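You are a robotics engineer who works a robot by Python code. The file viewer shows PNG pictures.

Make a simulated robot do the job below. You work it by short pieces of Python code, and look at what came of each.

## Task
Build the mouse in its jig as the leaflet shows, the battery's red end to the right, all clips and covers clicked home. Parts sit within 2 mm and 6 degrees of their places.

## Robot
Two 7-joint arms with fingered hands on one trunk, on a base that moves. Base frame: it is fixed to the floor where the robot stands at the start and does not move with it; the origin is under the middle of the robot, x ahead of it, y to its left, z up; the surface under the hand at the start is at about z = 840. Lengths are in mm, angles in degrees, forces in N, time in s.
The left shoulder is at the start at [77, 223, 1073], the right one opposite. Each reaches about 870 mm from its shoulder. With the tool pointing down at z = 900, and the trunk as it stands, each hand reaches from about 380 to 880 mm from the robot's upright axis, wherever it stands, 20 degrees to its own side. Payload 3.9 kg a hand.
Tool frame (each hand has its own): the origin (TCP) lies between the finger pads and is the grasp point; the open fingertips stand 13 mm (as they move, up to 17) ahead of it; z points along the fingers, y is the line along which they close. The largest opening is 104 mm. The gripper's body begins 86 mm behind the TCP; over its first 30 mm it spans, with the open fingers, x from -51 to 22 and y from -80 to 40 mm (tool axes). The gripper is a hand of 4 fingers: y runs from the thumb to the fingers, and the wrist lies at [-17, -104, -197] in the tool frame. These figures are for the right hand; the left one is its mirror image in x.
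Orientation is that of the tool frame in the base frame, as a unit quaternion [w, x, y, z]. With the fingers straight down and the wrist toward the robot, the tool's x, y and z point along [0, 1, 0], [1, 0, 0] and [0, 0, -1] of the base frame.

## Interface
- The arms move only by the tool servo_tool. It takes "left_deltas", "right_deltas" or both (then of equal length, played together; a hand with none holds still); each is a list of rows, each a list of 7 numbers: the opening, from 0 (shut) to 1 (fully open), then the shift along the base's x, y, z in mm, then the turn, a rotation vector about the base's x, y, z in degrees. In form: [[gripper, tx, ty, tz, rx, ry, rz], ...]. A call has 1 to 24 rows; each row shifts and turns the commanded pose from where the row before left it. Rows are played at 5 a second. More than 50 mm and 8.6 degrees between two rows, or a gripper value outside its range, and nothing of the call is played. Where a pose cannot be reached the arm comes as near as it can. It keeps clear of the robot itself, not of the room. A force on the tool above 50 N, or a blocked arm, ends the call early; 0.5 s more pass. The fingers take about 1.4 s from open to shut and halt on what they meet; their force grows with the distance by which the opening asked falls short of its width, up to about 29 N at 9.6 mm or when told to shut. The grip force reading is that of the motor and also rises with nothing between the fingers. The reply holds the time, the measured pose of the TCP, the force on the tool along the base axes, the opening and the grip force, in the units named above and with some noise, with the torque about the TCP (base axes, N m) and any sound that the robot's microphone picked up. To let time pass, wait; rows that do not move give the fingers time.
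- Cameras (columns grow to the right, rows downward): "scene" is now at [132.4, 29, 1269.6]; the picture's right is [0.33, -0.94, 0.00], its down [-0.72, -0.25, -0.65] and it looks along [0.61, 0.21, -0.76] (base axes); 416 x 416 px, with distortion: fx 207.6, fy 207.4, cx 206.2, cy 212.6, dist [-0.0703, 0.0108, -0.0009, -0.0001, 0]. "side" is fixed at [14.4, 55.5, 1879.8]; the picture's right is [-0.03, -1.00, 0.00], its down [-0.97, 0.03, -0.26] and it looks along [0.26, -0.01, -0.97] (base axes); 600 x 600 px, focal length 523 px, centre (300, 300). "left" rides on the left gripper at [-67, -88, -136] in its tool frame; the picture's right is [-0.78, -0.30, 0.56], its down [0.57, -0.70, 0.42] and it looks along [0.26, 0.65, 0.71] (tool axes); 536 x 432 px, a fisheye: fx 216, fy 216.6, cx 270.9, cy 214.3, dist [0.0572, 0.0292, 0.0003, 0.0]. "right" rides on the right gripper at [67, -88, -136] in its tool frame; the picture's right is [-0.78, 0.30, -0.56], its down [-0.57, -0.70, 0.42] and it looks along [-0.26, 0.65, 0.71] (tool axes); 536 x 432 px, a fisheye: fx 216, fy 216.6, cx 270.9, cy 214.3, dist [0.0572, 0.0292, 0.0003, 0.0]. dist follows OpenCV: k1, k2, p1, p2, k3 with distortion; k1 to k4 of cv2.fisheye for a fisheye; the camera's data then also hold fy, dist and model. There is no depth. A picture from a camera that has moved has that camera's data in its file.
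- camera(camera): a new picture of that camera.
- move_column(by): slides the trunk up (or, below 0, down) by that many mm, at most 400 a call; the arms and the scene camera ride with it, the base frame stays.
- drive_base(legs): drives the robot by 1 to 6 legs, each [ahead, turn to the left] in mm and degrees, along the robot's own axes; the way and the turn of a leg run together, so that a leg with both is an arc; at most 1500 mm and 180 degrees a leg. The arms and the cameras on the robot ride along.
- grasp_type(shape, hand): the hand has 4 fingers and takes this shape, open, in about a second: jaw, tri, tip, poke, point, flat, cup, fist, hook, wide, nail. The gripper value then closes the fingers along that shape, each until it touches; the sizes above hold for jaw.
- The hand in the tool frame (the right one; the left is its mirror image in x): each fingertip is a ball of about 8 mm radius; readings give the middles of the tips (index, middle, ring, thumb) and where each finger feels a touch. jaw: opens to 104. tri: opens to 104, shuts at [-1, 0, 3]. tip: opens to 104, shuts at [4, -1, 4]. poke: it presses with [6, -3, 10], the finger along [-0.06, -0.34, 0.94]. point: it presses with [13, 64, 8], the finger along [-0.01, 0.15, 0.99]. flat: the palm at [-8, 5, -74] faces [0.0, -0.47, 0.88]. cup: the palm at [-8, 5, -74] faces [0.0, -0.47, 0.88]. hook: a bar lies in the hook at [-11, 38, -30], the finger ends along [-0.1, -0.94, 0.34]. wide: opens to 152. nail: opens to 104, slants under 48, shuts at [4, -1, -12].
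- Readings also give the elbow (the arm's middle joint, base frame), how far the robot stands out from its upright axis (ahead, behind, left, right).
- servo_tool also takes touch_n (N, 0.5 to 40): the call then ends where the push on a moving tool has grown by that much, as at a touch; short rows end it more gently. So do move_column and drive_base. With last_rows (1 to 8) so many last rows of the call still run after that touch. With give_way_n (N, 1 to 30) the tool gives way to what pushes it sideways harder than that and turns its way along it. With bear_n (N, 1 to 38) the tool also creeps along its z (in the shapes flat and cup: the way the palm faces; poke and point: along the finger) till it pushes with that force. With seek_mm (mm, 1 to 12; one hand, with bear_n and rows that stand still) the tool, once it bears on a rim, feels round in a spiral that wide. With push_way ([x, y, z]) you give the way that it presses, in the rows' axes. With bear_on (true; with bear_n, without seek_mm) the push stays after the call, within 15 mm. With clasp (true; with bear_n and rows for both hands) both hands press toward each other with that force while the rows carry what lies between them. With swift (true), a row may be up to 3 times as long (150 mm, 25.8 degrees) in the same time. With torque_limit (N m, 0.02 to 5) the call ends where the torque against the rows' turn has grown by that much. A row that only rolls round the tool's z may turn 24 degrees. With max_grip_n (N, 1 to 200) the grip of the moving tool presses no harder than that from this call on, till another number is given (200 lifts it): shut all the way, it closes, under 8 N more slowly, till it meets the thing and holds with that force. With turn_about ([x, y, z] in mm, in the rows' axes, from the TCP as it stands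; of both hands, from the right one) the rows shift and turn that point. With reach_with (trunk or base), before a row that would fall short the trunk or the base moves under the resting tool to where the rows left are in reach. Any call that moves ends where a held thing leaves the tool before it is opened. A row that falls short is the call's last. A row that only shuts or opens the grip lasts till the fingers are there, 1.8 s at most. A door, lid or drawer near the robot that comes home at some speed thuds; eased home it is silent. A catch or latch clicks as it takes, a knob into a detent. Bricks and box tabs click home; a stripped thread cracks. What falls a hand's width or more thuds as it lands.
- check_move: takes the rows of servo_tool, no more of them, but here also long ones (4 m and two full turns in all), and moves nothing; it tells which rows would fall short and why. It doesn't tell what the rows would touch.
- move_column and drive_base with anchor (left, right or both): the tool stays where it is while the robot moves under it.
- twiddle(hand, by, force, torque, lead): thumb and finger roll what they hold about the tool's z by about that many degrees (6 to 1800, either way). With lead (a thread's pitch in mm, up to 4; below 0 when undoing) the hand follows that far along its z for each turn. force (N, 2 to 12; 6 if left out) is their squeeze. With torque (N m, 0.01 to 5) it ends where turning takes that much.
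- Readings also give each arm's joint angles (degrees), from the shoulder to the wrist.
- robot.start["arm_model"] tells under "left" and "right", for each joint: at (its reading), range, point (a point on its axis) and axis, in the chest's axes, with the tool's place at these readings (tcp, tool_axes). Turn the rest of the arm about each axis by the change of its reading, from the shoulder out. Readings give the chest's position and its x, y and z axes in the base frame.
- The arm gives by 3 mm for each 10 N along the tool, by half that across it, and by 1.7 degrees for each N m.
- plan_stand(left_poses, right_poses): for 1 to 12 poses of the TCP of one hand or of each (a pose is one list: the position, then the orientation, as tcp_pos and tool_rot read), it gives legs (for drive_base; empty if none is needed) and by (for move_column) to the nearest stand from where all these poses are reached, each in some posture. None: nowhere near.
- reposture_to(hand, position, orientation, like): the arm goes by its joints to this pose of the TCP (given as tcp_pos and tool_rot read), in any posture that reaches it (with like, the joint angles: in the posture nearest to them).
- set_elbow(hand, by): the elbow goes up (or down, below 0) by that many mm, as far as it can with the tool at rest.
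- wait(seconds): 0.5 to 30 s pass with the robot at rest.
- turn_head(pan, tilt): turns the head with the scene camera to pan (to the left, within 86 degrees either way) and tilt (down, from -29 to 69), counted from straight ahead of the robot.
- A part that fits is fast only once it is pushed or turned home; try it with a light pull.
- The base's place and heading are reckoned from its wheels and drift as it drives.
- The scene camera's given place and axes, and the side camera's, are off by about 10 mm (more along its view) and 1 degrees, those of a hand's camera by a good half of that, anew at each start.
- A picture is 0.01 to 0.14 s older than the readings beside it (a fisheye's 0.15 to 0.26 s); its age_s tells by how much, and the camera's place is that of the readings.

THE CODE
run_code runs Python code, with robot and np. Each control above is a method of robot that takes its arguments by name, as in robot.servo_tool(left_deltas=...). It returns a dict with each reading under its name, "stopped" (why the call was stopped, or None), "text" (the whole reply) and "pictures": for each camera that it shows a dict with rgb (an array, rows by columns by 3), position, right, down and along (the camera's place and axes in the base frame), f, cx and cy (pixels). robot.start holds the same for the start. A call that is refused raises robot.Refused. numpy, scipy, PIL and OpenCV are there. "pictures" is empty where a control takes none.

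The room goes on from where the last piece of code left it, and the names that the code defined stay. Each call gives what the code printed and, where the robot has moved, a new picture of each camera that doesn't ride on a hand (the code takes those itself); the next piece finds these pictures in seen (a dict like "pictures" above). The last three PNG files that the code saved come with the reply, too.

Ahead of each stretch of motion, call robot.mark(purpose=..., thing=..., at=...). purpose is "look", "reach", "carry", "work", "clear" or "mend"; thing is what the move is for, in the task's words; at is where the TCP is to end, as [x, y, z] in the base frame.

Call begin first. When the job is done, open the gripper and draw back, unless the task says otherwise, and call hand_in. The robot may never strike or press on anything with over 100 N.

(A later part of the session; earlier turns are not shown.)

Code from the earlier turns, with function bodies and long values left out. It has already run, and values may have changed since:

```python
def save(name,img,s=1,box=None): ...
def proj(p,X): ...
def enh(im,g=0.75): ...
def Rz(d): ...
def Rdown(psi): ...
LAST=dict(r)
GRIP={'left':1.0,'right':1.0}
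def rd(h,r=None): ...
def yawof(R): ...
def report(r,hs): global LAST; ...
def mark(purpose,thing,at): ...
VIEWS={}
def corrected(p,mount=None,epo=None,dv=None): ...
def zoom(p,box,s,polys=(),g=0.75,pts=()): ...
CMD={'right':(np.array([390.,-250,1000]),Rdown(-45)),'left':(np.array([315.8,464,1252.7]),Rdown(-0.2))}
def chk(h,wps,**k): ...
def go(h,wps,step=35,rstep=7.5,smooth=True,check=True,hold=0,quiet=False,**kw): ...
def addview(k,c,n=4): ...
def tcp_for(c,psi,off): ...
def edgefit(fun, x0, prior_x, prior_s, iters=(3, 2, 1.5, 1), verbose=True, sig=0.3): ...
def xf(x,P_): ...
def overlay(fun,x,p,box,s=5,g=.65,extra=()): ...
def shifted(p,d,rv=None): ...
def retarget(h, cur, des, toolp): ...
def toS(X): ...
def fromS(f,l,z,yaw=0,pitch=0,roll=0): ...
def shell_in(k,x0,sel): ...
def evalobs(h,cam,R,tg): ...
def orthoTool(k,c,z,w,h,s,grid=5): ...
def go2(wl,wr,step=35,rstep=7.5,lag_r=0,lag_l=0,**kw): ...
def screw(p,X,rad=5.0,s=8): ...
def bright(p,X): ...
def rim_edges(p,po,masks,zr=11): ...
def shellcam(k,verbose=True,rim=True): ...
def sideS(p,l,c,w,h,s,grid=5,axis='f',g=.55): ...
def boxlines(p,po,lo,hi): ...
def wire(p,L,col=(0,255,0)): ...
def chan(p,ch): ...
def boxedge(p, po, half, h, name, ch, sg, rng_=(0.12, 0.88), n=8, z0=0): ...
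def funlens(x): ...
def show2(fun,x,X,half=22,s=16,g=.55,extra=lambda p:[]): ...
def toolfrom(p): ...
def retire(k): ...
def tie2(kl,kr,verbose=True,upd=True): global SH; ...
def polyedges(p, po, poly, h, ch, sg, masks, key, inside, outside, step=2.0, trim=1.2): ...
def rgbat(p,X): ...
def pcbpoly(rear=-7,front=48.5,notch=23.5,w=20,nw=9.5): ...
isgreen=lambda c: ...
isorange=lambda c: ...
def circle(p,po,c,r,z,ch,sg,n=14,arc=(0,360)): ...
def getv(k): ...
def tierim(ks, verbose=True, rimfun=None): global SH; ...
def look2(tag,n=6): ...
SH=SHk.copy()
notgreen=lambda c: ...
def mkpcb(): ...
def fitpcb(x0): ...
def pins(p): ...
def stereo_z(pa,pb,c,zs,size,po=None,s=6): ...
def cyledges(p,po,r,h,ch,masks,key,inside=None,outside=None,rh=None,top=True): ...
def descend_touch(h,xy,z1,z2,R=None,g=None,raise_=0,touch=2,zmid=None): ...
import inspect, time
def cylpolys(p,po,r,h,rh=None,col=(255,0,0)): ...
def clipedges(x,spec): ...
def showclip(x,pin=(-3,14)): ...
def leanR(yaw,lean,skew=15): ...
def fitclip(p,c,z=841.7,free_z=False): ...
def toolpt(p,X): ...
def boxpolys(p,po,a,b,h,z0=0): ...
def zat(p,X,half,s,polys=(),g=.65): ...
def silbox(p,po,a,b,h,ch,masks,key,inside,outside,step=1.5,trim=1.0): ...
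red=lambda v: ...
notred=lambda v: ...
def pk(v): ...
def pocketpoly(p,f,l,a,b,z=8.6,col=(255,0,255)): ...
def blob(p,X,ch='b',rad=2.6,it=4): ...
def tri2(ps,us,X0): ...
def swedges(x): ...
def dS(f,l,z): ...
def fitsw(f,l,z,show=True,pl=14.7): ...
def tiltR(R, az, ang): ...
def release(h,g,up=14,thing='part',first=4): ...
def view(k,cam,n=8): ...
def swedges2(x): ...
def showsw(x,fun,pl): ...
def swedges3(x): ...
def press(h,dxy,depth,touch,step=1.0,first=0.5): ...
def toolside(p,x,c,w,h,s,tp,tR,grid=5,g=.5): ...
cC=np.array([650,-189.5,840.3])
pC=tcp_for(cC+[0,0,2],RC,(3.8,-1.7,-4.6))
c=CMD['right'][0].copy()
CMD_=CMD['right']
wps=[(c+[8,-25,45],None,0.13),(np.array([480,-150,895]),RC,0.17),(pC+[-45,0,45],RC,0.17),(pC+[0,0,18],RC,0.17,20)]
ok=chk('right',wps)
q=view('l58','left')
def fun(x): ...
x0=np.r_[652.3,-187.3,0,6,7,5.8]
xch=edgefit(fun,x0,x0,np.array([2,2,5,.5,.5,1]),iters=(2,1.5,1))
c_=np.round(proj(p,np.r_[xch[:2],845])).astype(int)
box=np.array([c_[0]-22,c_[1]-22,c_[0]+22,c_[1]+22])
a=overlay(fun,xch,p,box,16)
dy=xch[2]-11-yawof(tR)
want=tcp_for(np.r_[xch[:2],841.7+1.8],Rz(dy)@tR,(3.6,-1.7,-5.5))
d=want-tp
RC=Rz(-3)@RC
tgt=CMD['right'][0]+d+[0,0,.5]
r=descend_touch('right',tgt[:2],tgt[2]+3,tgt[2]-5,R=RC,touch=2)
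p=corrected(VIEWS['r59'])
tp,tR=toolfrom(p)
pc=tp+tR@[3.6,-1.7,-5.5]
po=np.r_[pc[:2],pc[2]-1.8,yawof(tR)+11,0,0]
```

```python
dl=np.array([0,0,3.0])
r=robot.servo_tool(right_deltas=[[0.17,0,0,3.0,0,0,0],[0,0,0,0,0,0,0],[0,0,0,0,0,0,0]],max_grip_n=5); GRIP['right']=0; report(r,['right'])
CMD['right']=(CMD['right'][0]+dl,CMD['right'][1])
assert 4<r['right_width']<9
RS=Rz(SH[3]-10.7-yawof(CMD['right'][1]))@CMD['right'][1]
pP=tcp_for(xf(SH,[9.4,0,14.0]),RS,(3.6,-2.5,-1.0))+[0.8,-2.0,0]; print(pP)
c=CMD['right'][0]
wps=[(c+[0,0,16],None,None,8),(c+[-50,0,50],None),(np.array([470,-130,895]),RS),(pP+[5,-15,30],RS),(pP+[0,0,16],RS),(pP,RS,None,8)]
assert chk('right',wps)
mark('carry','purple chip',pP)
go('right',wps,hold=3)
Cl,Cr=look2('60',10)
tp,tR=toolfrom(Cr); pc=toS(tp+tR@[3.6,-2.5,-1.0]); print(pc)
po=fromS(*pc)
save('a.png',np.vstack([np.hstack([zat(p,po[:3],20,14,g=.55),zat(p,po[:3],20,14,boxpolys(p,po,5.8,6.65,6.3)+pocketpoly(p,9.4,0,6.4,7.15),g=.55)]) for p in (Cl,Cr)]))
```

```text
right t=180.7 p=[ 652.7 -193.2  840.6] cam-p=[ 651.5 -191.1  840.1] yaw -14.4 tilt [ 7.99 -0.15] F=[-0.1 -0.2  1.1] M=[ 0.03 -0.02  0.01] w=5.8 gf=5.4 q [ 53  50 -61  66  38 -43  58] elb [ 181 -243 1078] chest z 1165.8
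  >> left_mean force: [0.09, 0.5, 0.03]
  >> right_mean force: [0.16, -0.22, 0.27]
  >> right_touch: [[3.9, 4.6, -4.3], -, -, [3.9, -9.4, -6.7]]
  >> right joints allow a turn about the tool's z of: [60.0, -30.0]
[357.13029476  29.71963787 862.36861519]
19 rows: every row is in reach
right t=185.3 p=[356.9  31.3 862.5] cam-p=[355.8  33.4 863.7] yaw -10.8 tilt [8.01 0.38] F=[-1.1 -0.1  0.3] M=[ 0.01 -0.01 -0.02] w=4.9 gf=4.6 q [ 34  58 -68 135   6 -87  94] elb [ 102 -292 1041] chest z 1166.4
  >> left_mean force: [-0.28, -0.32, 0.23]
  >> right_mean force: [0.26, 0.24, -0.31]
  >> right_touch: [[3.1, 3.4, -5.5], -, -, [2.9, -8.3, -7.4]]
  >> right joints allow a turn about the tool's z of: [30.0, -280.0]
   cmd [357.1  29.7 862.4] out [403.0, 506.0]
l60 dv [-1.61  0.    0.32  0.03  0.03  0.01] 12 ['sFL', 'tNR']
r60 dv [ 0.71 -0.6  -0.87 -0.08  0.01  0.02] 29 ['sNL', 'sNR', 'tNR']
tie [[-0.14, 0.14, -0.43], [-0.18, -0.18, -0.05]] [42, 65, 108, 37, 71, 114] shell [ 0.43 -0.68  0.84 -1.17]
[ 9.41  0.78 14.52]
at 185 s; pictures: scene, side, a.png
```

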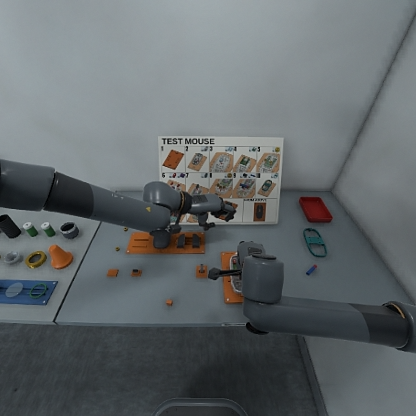

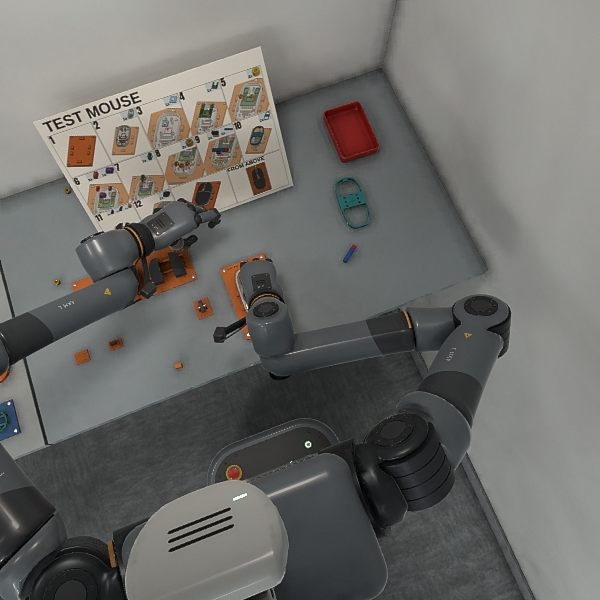

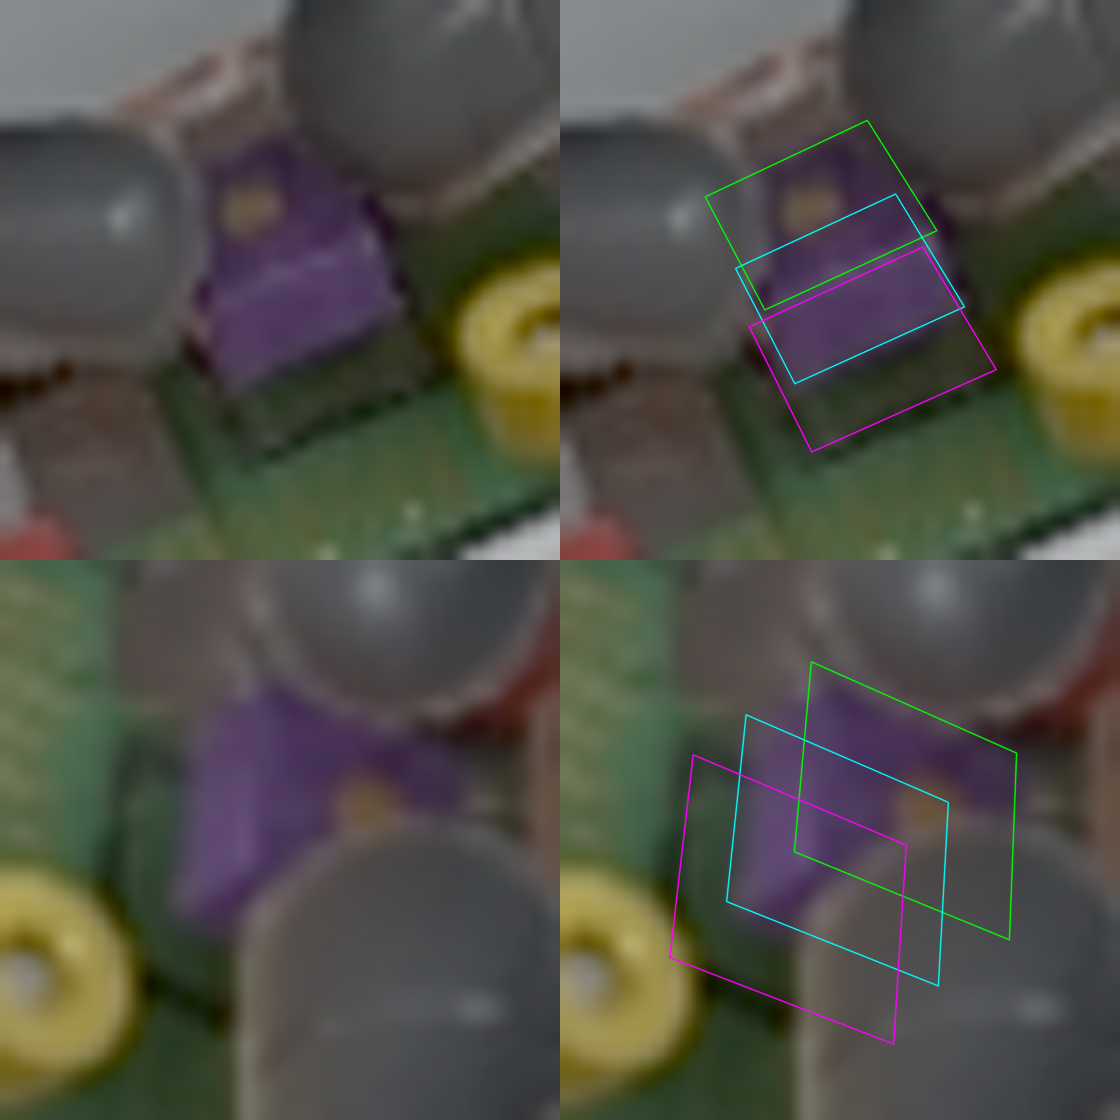

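```python
def chedges(x):
    po=np.r_[xf(SH,x[:3]),SH[3]+x[3],x[4],x[5]]; hf=(x[6],x[7]); h=x[8]
    return [boxedge(Cl,po,hf,h,'LU','p',-1,(.1,.9)),boxedge(Cl,po,hf,h,'LB','p',-1,(.15,.8),4),boxedge(Cl,po,hf,h,'LF','p',-1,(.15,.8),4),boxedge(Cl,po,hf,h,'RT','p',-1,(.15,.55),5),boxedge(Cl,po,hf,h,'BT','p',-1,(.6,.9),4),boxedge(Cl,po,hf,h,'LTx','y',1,(.1,.9)),
            boxedge(Cr,po,hf,h,'LU','p',-1,(.1,.9)),boxedge(Cr,po,hf,h,'RT','p',-1,(.75,.9),3),boxedge(Cr,po,hf,h,'LTx','y',1,(.15,.85),6),boxedge(Cr,po,hf,h,'LF','p',-1,(.15,.8),4),boxedge(Cr,po,hf,h,'BU','p',-1,(.8,.92),3),boxedge(Cr,po,hf,h,'FT','p',-1,(.05,.15),3),boxedge(Cr,po,hf,h,'FT','p',-1,(.8,.92),3)]
def fitch(x0):
    po=fromS(*x0[:3]); ub=[blob(p,xf(po,[0,0,6.5]),'w',3.2) for p in (Cl,Cr)]; Xb,res=tri2((Cl,Cr),ub,xf(po,[0,0,6.5])); print('dot',toS(Xb),res)
    x=edgefit(chedges,x0,x0,np.array([2,2,2,5,8,8,.15,.15,.2]),iters=(2,1.5,1,1))
    po=np.r_[xf(SH,x[:3]),SH[3]+x[3],x[4],x[5]]; rows_=[]; print('top centre',toS(xf(po,[0,0,x[8]])))
    for p in (Cl,Cr):
        c_=np.round(proj(p,po[:3]+[0,0,3])).astype(int); box=np.array([c_[0]-18,c_[1]-18,c_[0]+18,c_[1]+18])
        rows_.append(np.hstack([zoom(p,box,14,g=.55),overlay(chedges,x,p,box,14,.55,pocketpoly(p,9.4,0,6.4,7.15))]))
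    save('a.png',np.vstack(rows_)); return x
xs=fitch(np.r_[9.4,-0.3,13.8,0,0,0,5.8,6.7,6.2])
```

```text
dot [ 9.77 -0.9  20.16] [ 0.04  0.03  0.04 -0.02]
x [ 9.77 -0.72 13.25  1.8  -2.45  2.03  5.9   6.73  6.41] 
sd [0.26 0.2  0.25 1.52 2.25 1.47 0.09 0.12 0.16]
edges [(8, 8, 0.2), (4, 4, 0.12), (4, 4, 0.19), (0, 5, None), (4, 4, 0.24), (8, 8, 0.12), (8, 8, 0.12), (2, 3, 0.13), (6, 6, 0.13), (4, 4, 0.06), (3, 3, 0.12), (3, 3, 0.22), (3, 3, 0.38)]
top centre [ 9.51 -0.96 19.65]
at 185 s; pictures: a.png
```

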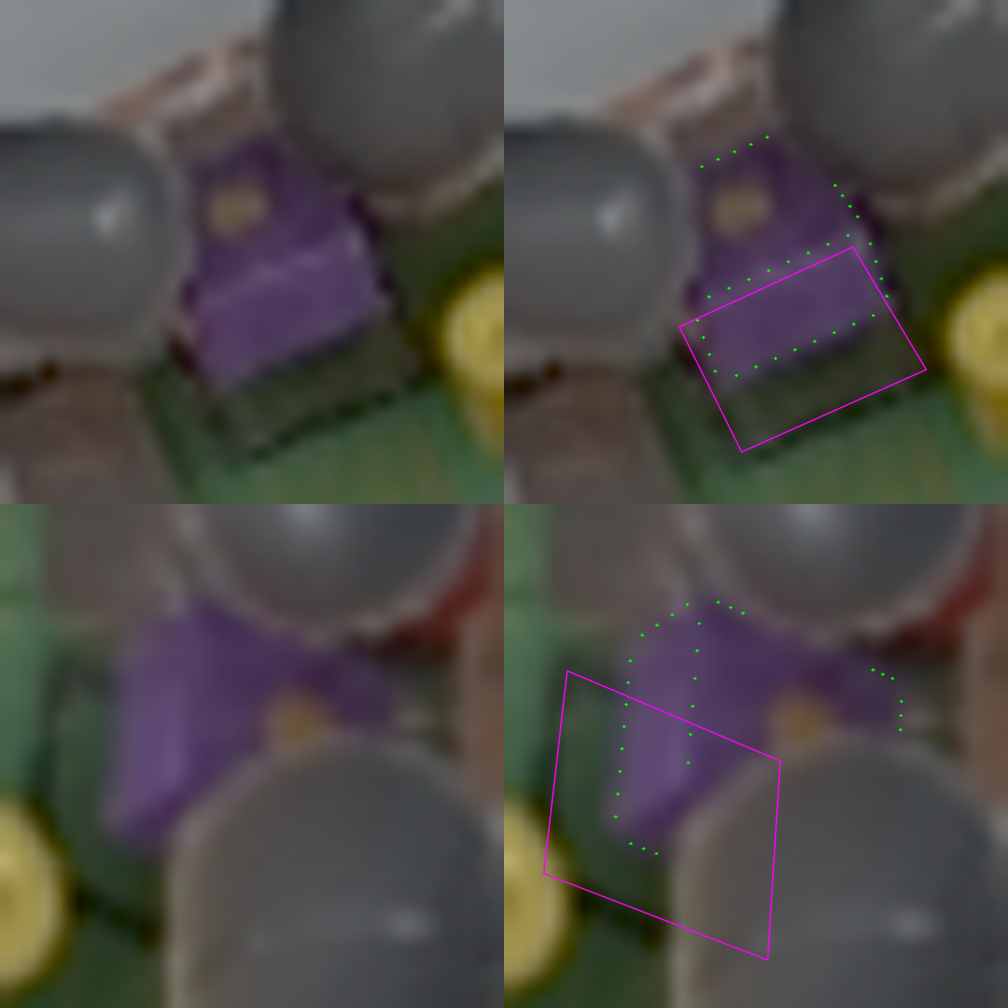

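```python
tp,tR=toolfrom(Cr)
p1,R1=retarget('right',fromS(9.75,-.75,13.3,1.3),fromS(9.3,0,13.3,0),tp); print(p1-CMD['right'][0])
mark('work','purple chip',p1-[0,0,5.6]); z0=rd('right')[0][2]
r=go('right',[(p1-[0,0,1.5],R1,None,1.5),(p1-[0,0,9.5],None,None,1.0)],smooth=False,touch_n=4.5)
CMD['right']=(np.r_[p1[:2],CMD['right'][0][2]],R1); print('sank',rd('right')[0][2]-z0)
time.sleep(.3)
Cl,Cr=look2('61',10)
xs=fitch(np.r_[9.4,0,8.2,0,0,0,5.9,6.73,6.4])
```

```text
[-0.50721014  0.71455181  0.        ]
right t=187.4 p=[356.9  32.1 858.7] cam-p=[355.2  33.5 859.8] yaw -12.2 tilt [7.99 0.12] F=[-0.3  0.2  2. ] M=[ 0.01  0.03 -0.03] w=4.5 gf=4.8 q [ 34  57 -68 134   5 -88  95] elb [ 103 -291 1035] chest z 1166.4
  >> right_touch: [[3.1, 2.9, -4.7], -, -, [-1.3, -8.4, -4.9]]
  >> right joints allow a turn about the tool's z of: [30.0, -280.0]
  >> stopped in row 8 (right hand): the force on the tool changed by as much as was asked; the commanded pose now lies on the row's line, as far along as the tool got
  STOPPED: stopped in row 8 (right hand): the force on the tool changed by as much as was asked; the commanded pose now lies on the row's line, as far along as the tool got
   cmd [356.9  32.1 858.7] out [403.0, 503.0]
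sank -3.7999999999999545
l61 dv [-1.39 -0.17  0.11  0.03  0.04  0.01] 12 ['sFL', 'tNR']
r61 dv [ 1.37  0.01 -0.49  0.03  0.02 -0.08] 30 ['sNL', 'tNR']
tie [[0.02, 0.13, -0.39], [0.01, -0.19, -0.22]] [42, 65, 108, 40, 71, 114] shell [ 0.42 -0.65  0.84 -1.18]
dot [ 8.84  1.07 16.27] [ 0.03  0.03  0.03 -0.02]
x [10.02 -0.09  8.58 -1.52 -8.95  2.13  6.04  6.71  6.57] 
sd [0.23 0.2  0.24 1.45 2.1  1.13 0.09 0.12 0.16]
edges [(8, 8, 0.31), (4, 4, 0.19), (4, 4, 0.29), (5, 5, 0.03), (4, 4, 0.12), (8, 8, 0.07), (8, 8, 0.1), (3, 3, 0.1), (4, 6, 0.12), (4, 4, 0.17), (3, 3, 0.16), (3, 3, 0.14), (3, 3, 0.08)]
top centre [ 8.99 -0.3  15.06]
at 188 s; pictures: scene, side, a.png
```

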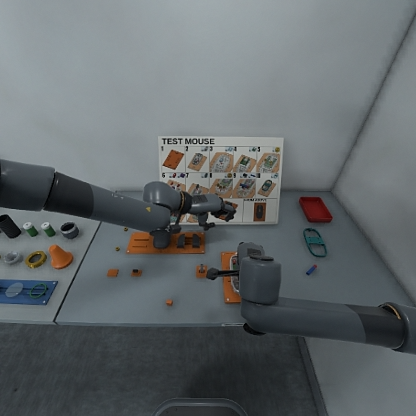

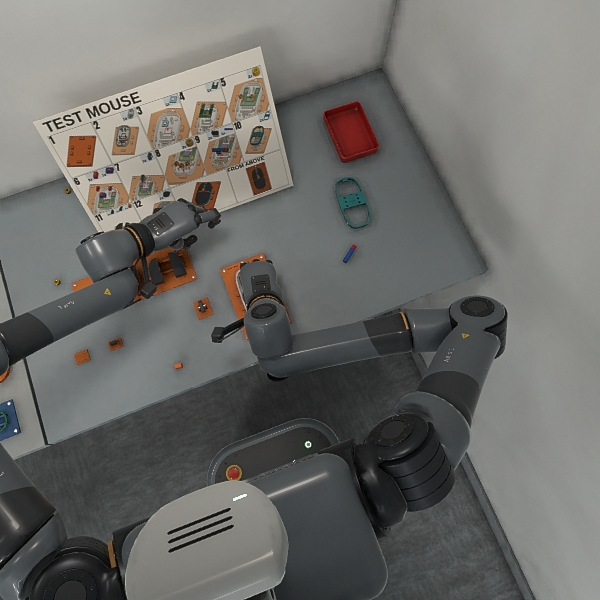

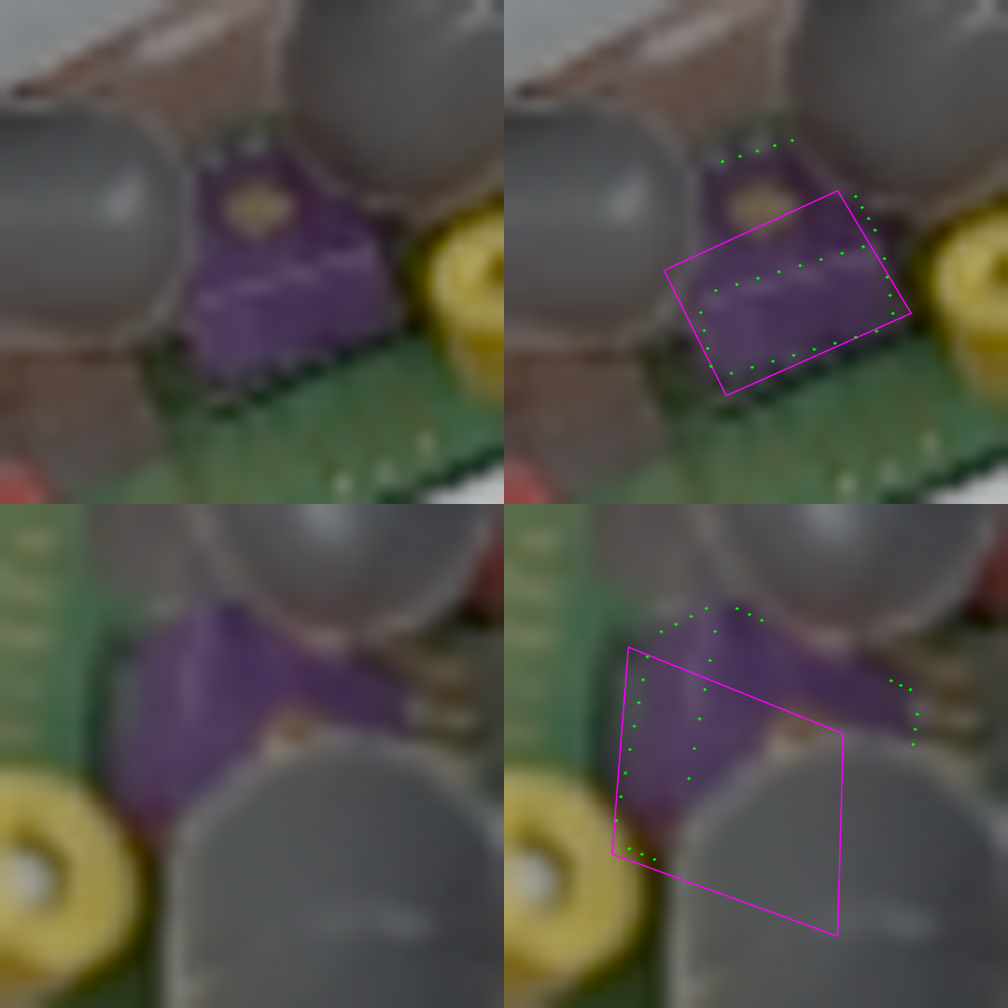

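```python
tp,tR=toolfrom(Cr)
print('DIP centre',toS(tp+tR@[16,23.5,-15.5]),toS(tp+tR@[0,23.5,-15.5]),'IP',toS(tp+tR@[-4,-35,-16.6]),'nails',toS(tp+tR@[4,3.3,-5.5]),toS(tp+tR@[2.5,-8.4,-5.5]))
print(LAST['right_fingertips'][::3])
save('a.png',np.vstack([sideS(Cl,8.5,(12,18),90,36,15,grid=5),sideS(Cl,12,(12,18),90,36,15,grid=5)]))
save('b.png',np.hstack([zat(p,xf(SH,[15,0,12]),45,8,g=.5) for p in (Cl,Cr)]))
```

```text
DIP centre [35.19  8.16 28.91] [31.85 -7.48 28.41] IP [-25.77   0.96  21.47] nails [14.52  0.72 15.9 ] [ 2.88  1.72 14.27]
[[8.1, 7.9, -12.2], [1.2, -13.6, -12.7]]
at 188 s; pictures: a.png, b.png
```

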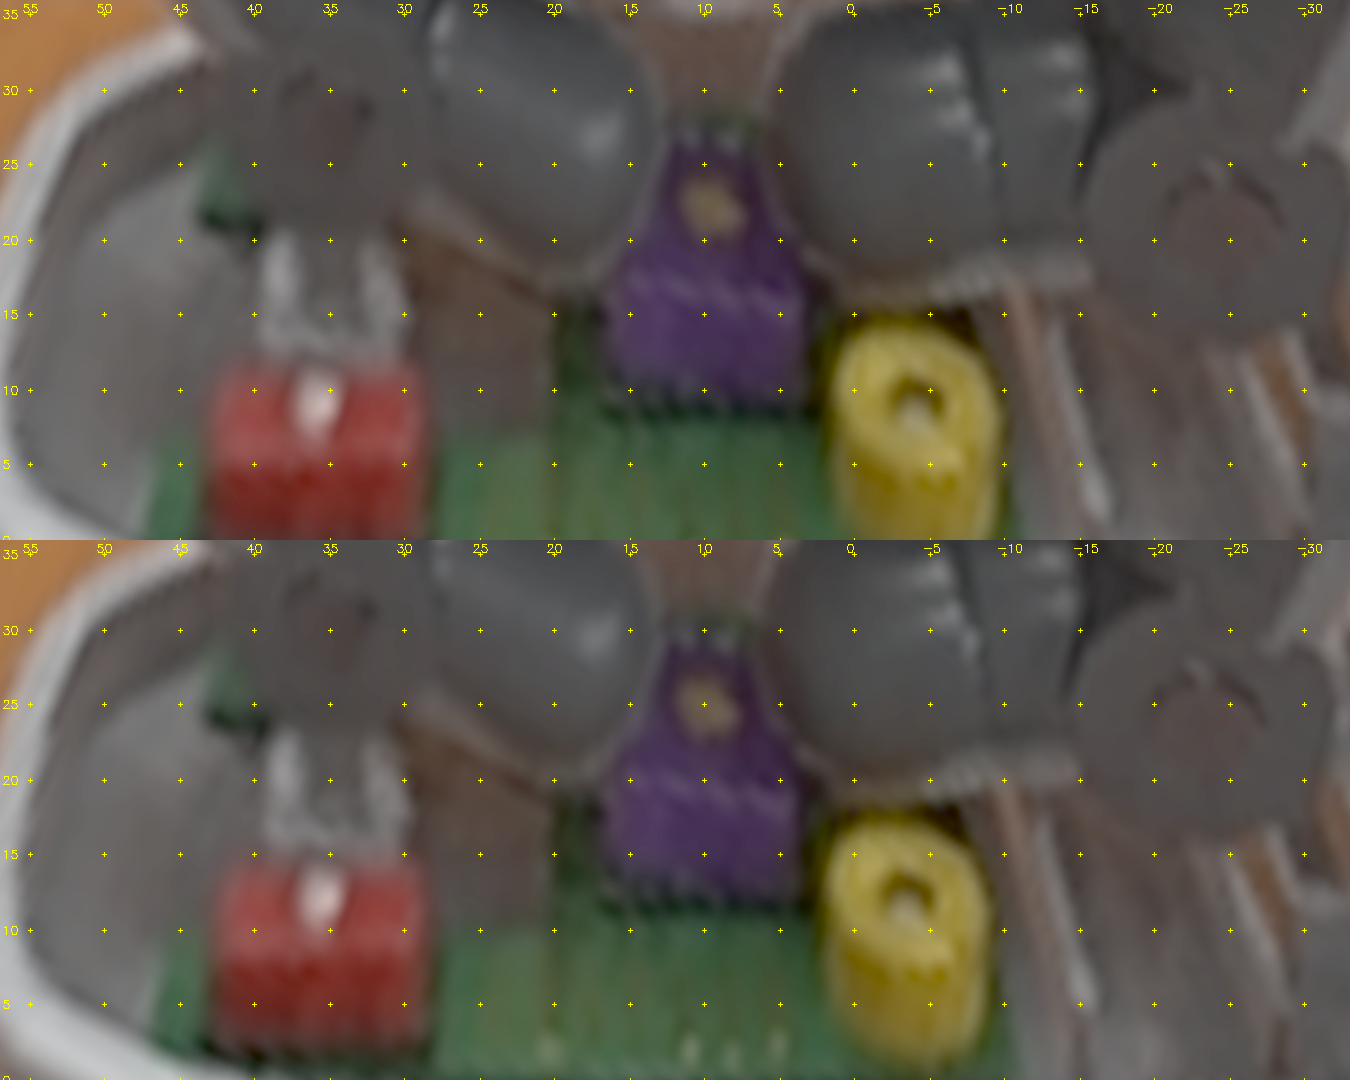

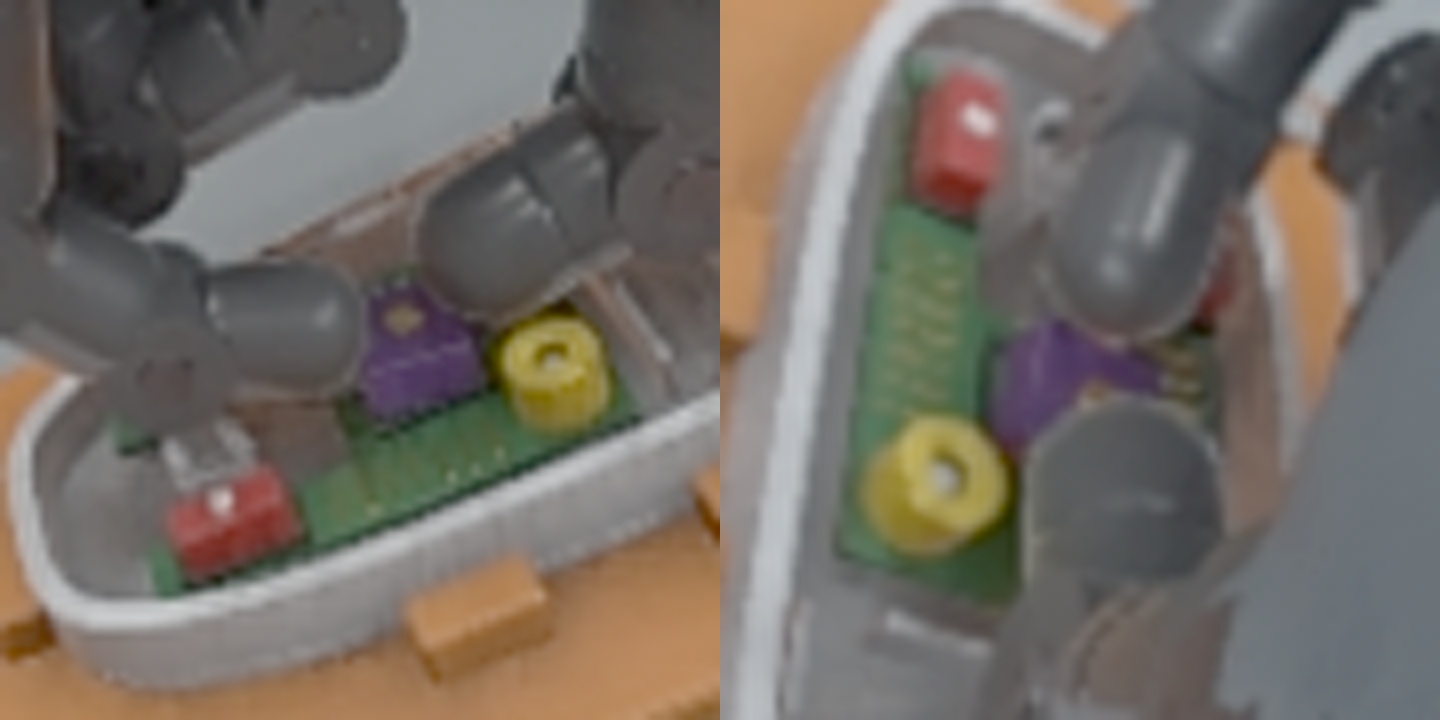

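```python
p1,R1=retarget('right',fromS(10,-.1,8.6,-1,-4),fromS(9.2,0,8.6,0,0),tp); print(p1-CMD['right'][0])
mark('work','purple chip',p1-[0,0,1.5]); z0=rd('right')[0][2]
r=go('right',[(CMD['right'][0]+[0,0,.9],None,None,2),(p1+[0,0,.9],R1,None,1.0),(p1-[0,0,4.5],None,None,1.0)],rstep=2.5,smooth=False,touch_n=5)
CMD['right']=(np.r_[p1[:2],CMD['right'][0][2]],R1); print('sank',rd('right')[0][2]-z0)
time.sleep(.3)
Cl,Cr=look2('62',10)
xs=fitch(np.r_[9.4,0,8.0,0,0,0,5.9,6.73,6.4])
```

```text
[-0.6722995   0.1216217  -0.09316429]
right t=189.9 p=[356.9  30.3 859.3] cam-p=[355.9  33.  858.4] yaw -11.4 tilt [3.8  0.27] F=[-0.4 -0.9  0.8] M=[-0.01  0.    0.01] w=4.5 gf=4.5 q [ 34  57 -66 134  12 -88  93] elb [ 105 -288 1038] chest z 1166.4
  >> right_touch: [[2.3, 3.2, -4.8], -, -, [-1.0, -7.1, -5.8]]
  >> right joints allow a turn about the tool's z of: [30.0, -270.0]
  >> stopped in row 9 (right hand): the force on the tool changed by as much as was asked; the commanded pose now lies on the row's line, as far along as the tool got
  STOPPED: stopped in row 9 (right hand): the force on the tool changed by as much as was asked; the commanded pose now lies on the row's line, as far along as the tool got
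   cmd [356.9  30.3 859.3] out [403.0, 503.0]
sank 0.599999999999909
l62 dv [-1.3  -0.18 -0.03  0.03  0.05  0.01] 12 ['sFL', 'tNR']
r62 dv [ 0.11 -0.17  0.39  0.01 -0.02  0.02] 24 ['sNL', 'sNR', 'tNR']
tie [[-0.01, 0.4, -0.36], [0.01, -0.01, -0.12]] [41, 65, 106, 31, 70, 105] shell [ 0.42 -0.84  0.84 -1.21]
dot [ 8.63  0.73 16.34] [-0. -0. -0.  0.]
x [ 9.82 -0.32  8.42 -2.04 -8.96  3.77  5.91  6.8   6.56] 
sd [0.22 0.2  0.23 1.27 2.16 1.14 0.08 0.12 0.15]
edges [(8, 8, 0.2), (4, 4, 0.31), (4, 4, 0.12), (4, 5, 0.06), (4, 4, 0.0), (8, 8, 0.12), (8, 8, 0.21), (3, 3, 0.24), (5, 6, 0.14), (4, 4, 0.11), (3, 3, 0.13), (3, 3, 0.0), (3, 3, 0.0)]
top centre [ 8.78 -0.72 14.89]
at 190 s; pictures: scene, side, a.png
```

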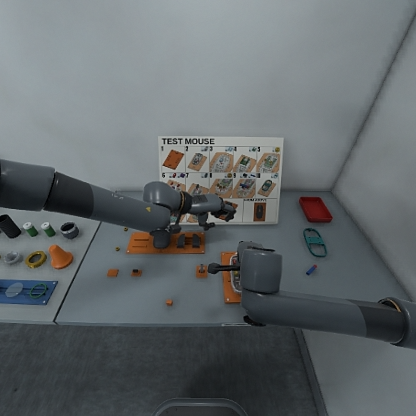

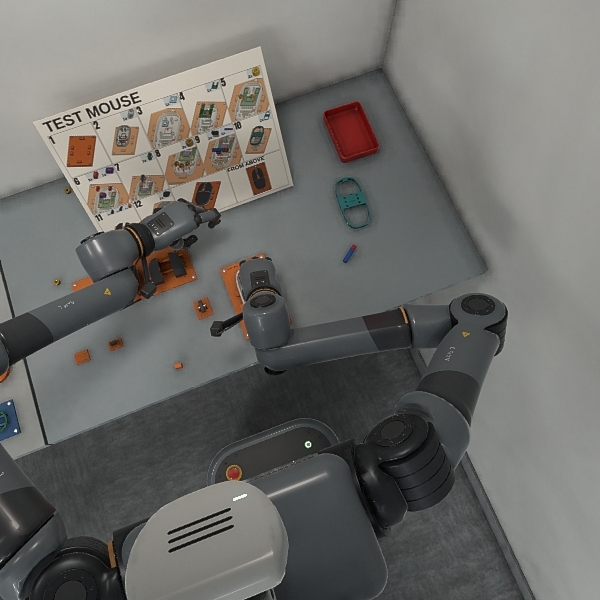

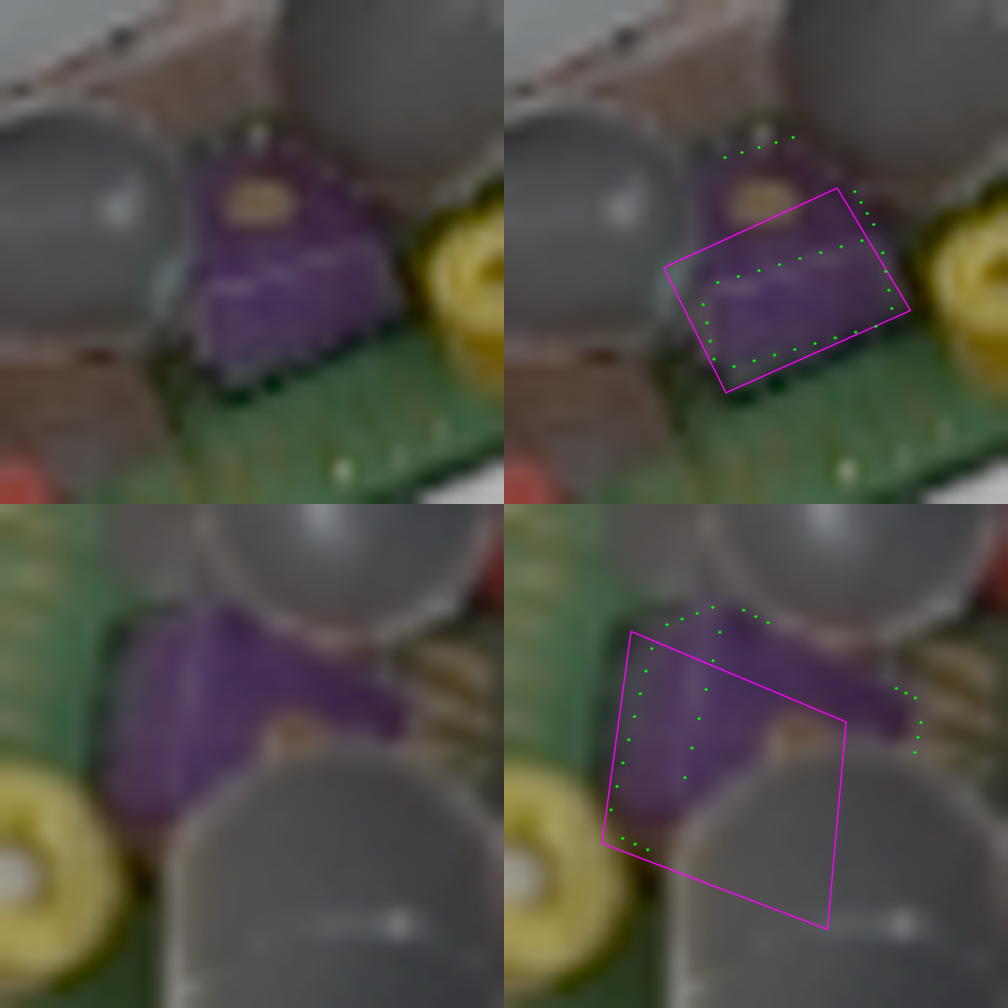

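```python
E=corrected(getv('l58')); E=dict(Cl,rgb=E['rgb'])
po=np.r_[xf(SH,xs[:3]),SH[3]+xs[3],xs[4],xs[5]]
c_=np.round(proj(Cl,xf(SH,[9.4,0,10]))).astype(int); box=np.array([c_[0]-14,c_[1]-14,c_[0]+14,c_[1]+14])
pp=pocketpoly(Cl,9.4,0,6.45,7.15,8.8)
a=np.hstack([zoom(E,box,18,pp,g=.55),zoom(Cl,box,18,g=.5),zoom(Cl,box,18,pp+boxpolys(Cl,po,xs[6],xs[7],xs[8]),g=.5)])
c_=np.round(proj(Cr,xf(SH,[9.4,0,10]))).astype(int); box=np.array([c_[0]-14,c_[1]-14,c_[0]+14,c_[1]+14])
pp=pocketpoly(Cr,9.4,0,6.45,7.15,8.8)
H=tierim(['r60'],verbose=False) if False else None
b=np.hstack([zoom(Cr,box,18,pp,g=.5),zoom(Cr,box,18,g=.5),zoom(Cr,box,18,pp+boxpolys(Cr,po,xs[6],xs[7],xs[8]),g=.5)])
save('a.png',np.vstack([a,b]))
save('b.png',np.hstack([sideS(Cl,7,(10,12),26,20,28,grid=2),sideS(Cr,7,(10,12),26,20,28,grid=2)]))
```

```text
at 190 s; pictures: a.png, b.png
```

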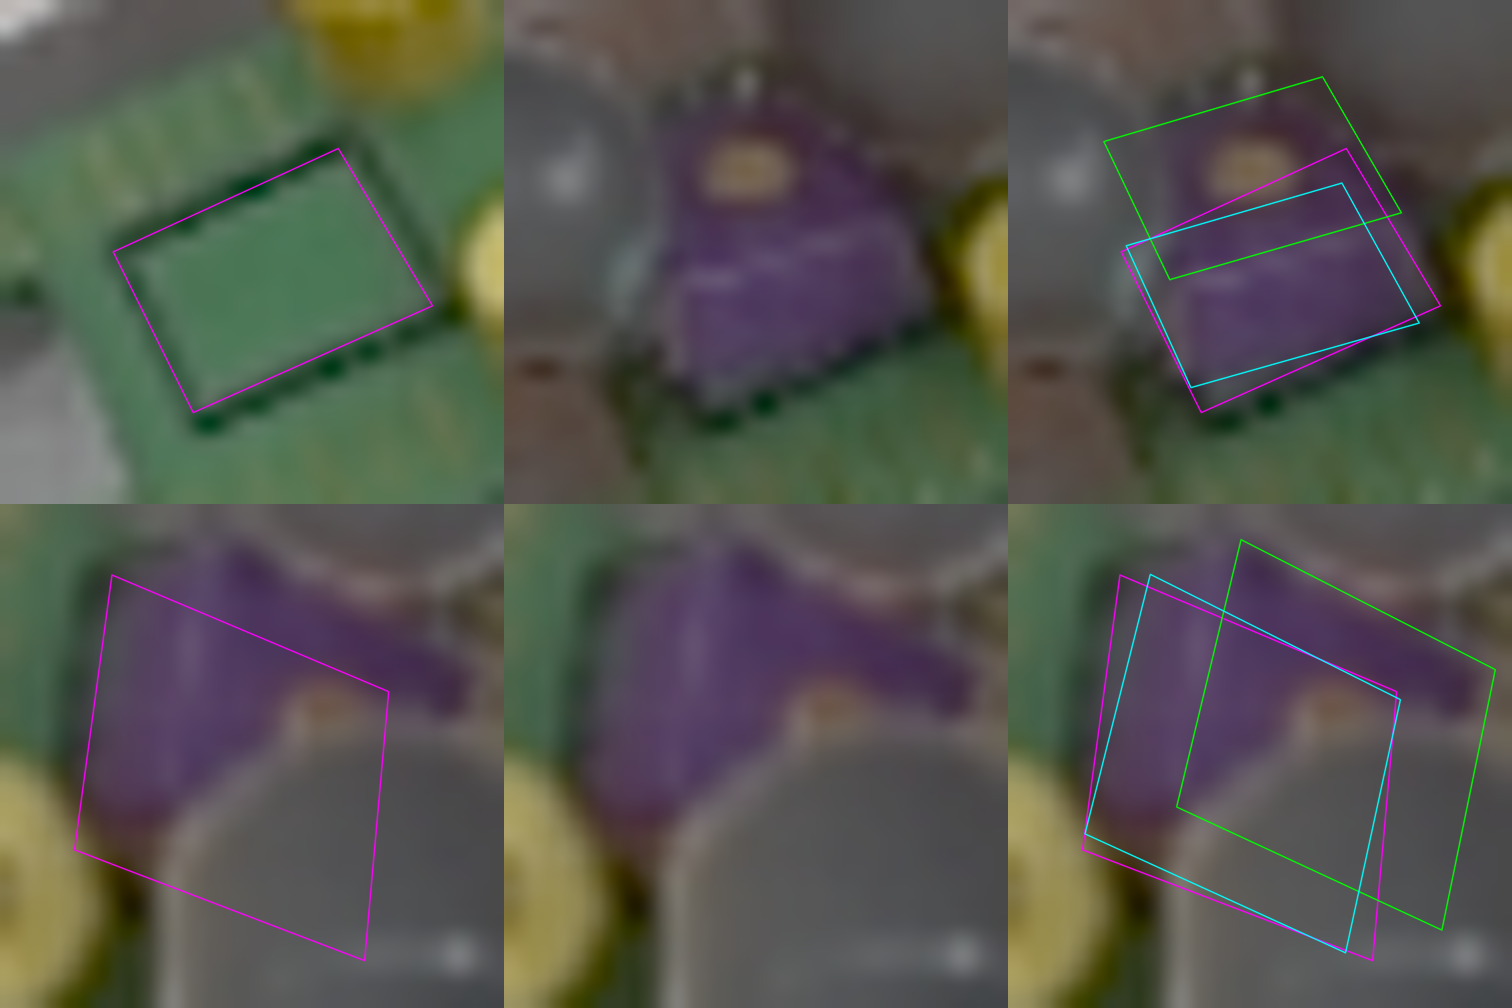

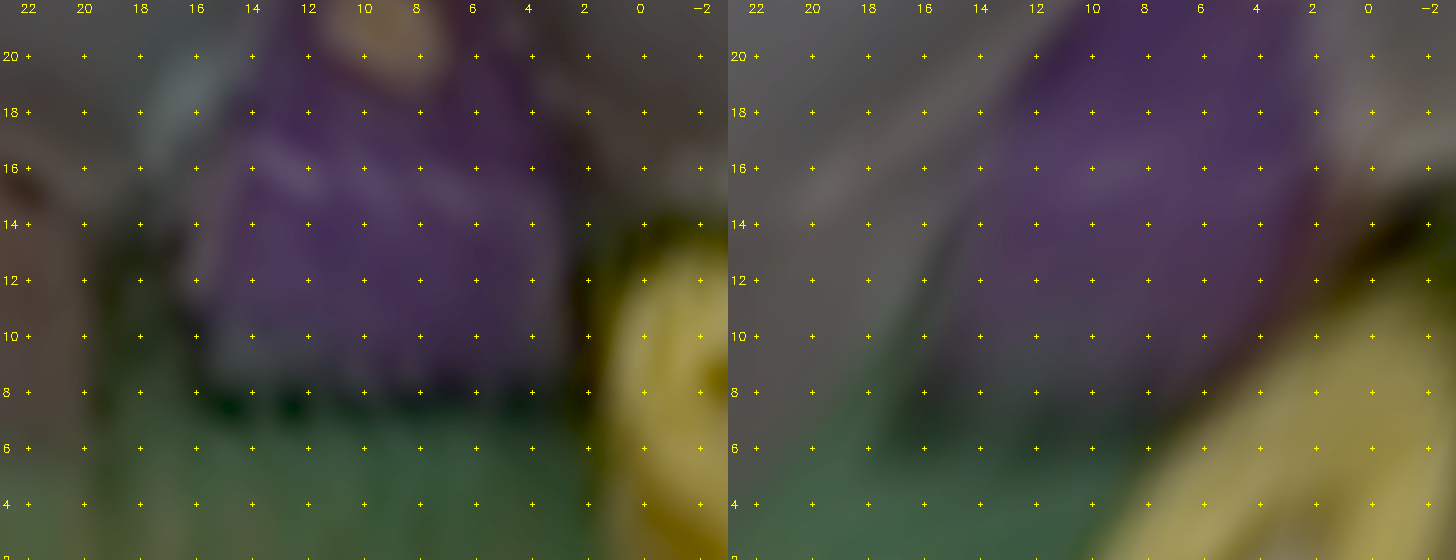

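```python
c,R=CMD['right']; c=c.copy()
mark('carry','purple chip',c+dS(-1,.2,1))
go('right',[(c+[0,0,1.3],None,None,2),(c+dS(-1.0,.2,1.3),None,None,2)],smooth=False,hold=2)
Cl,Cr=look2('63',10)
xs=fitch(np.r_[9.0,0,9.8,0,-4,0,5.9,6.73,6.4])
save('b.png',np.hstack([sideS(Cl,6.7,(10,12),26,20,28,grid=2),sideS(Cr,6.7,(10,12),26,20,28,grid=2)]))
```

```text
right t=190.7 p=[355.6  32.2 859.6] cam-p=[355.   33.9 860.5] yaw -11.3 tilt [3.79 0.27] F=[-0.4 -0.7  0.2] M=[0.   0.03 0.01] w=4.5 gf=4.5 q [ 34  57 -66 134  12 -88  93] elb [ 105 -289 1039] chest z 1166.4
  >> left_mean force: [0.18, 0.31, -0.35]
  >> right_mean force: [0.01, 0.29, 0.4]
  >> right_touch: [[2.4, 3.5, -4.6], -, -, [-0.1, -8.2, -5.5]]
  >> right joints allow a turn about the tool's z of: [30.0, -270.0]
   cmd [355.   30.8 860.6] out [403.0, 503.0]
l63 dv [-1.71 -0.13  0.37  0.03  0.03 -0.  ] 12 ['sFL', 'tNR']
r63 dv [ 0.01 -0.02 -0.72 -0.03 -0.04 -0.04] 25 ['sNL', 'sNR', 'tNR']
tie [[0.55, -0.08, -0.38], [0.52, -0.44, -0.32]] [41, 65, 106, 30, 70, 103] shell [-0.11 -0.57  0.84 -1.17]
dot [ 8.16  1.22 16.77] [ 0.16  0.12  0.15 -0.08]
x [ 9.18  0.41  9.36 -3.69 -7.9   3.16  6.01  6.83  6.61] 
sd [0.22 0.19 0.22 1.29 2.06 1.13 0.08 0.11 0.15]
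edges [(8, 8, 0.13), (4, 4, 0.01), (4, 4, 0.17), (4, 5, 0.16), (4, 4, 0.07), (8, 8, 0.02), (8, 8, 0.25), (3, 3, 0.1), (6, 6, 0.12), (4, 4, 0.18), (3, 3, 0.12), (3, 3, 0.07), (3, 3, 0.1)]
top centre [ 8.25  0.11 15.89]
at 191 s; pictures: scene, side, a.png, b.png
```

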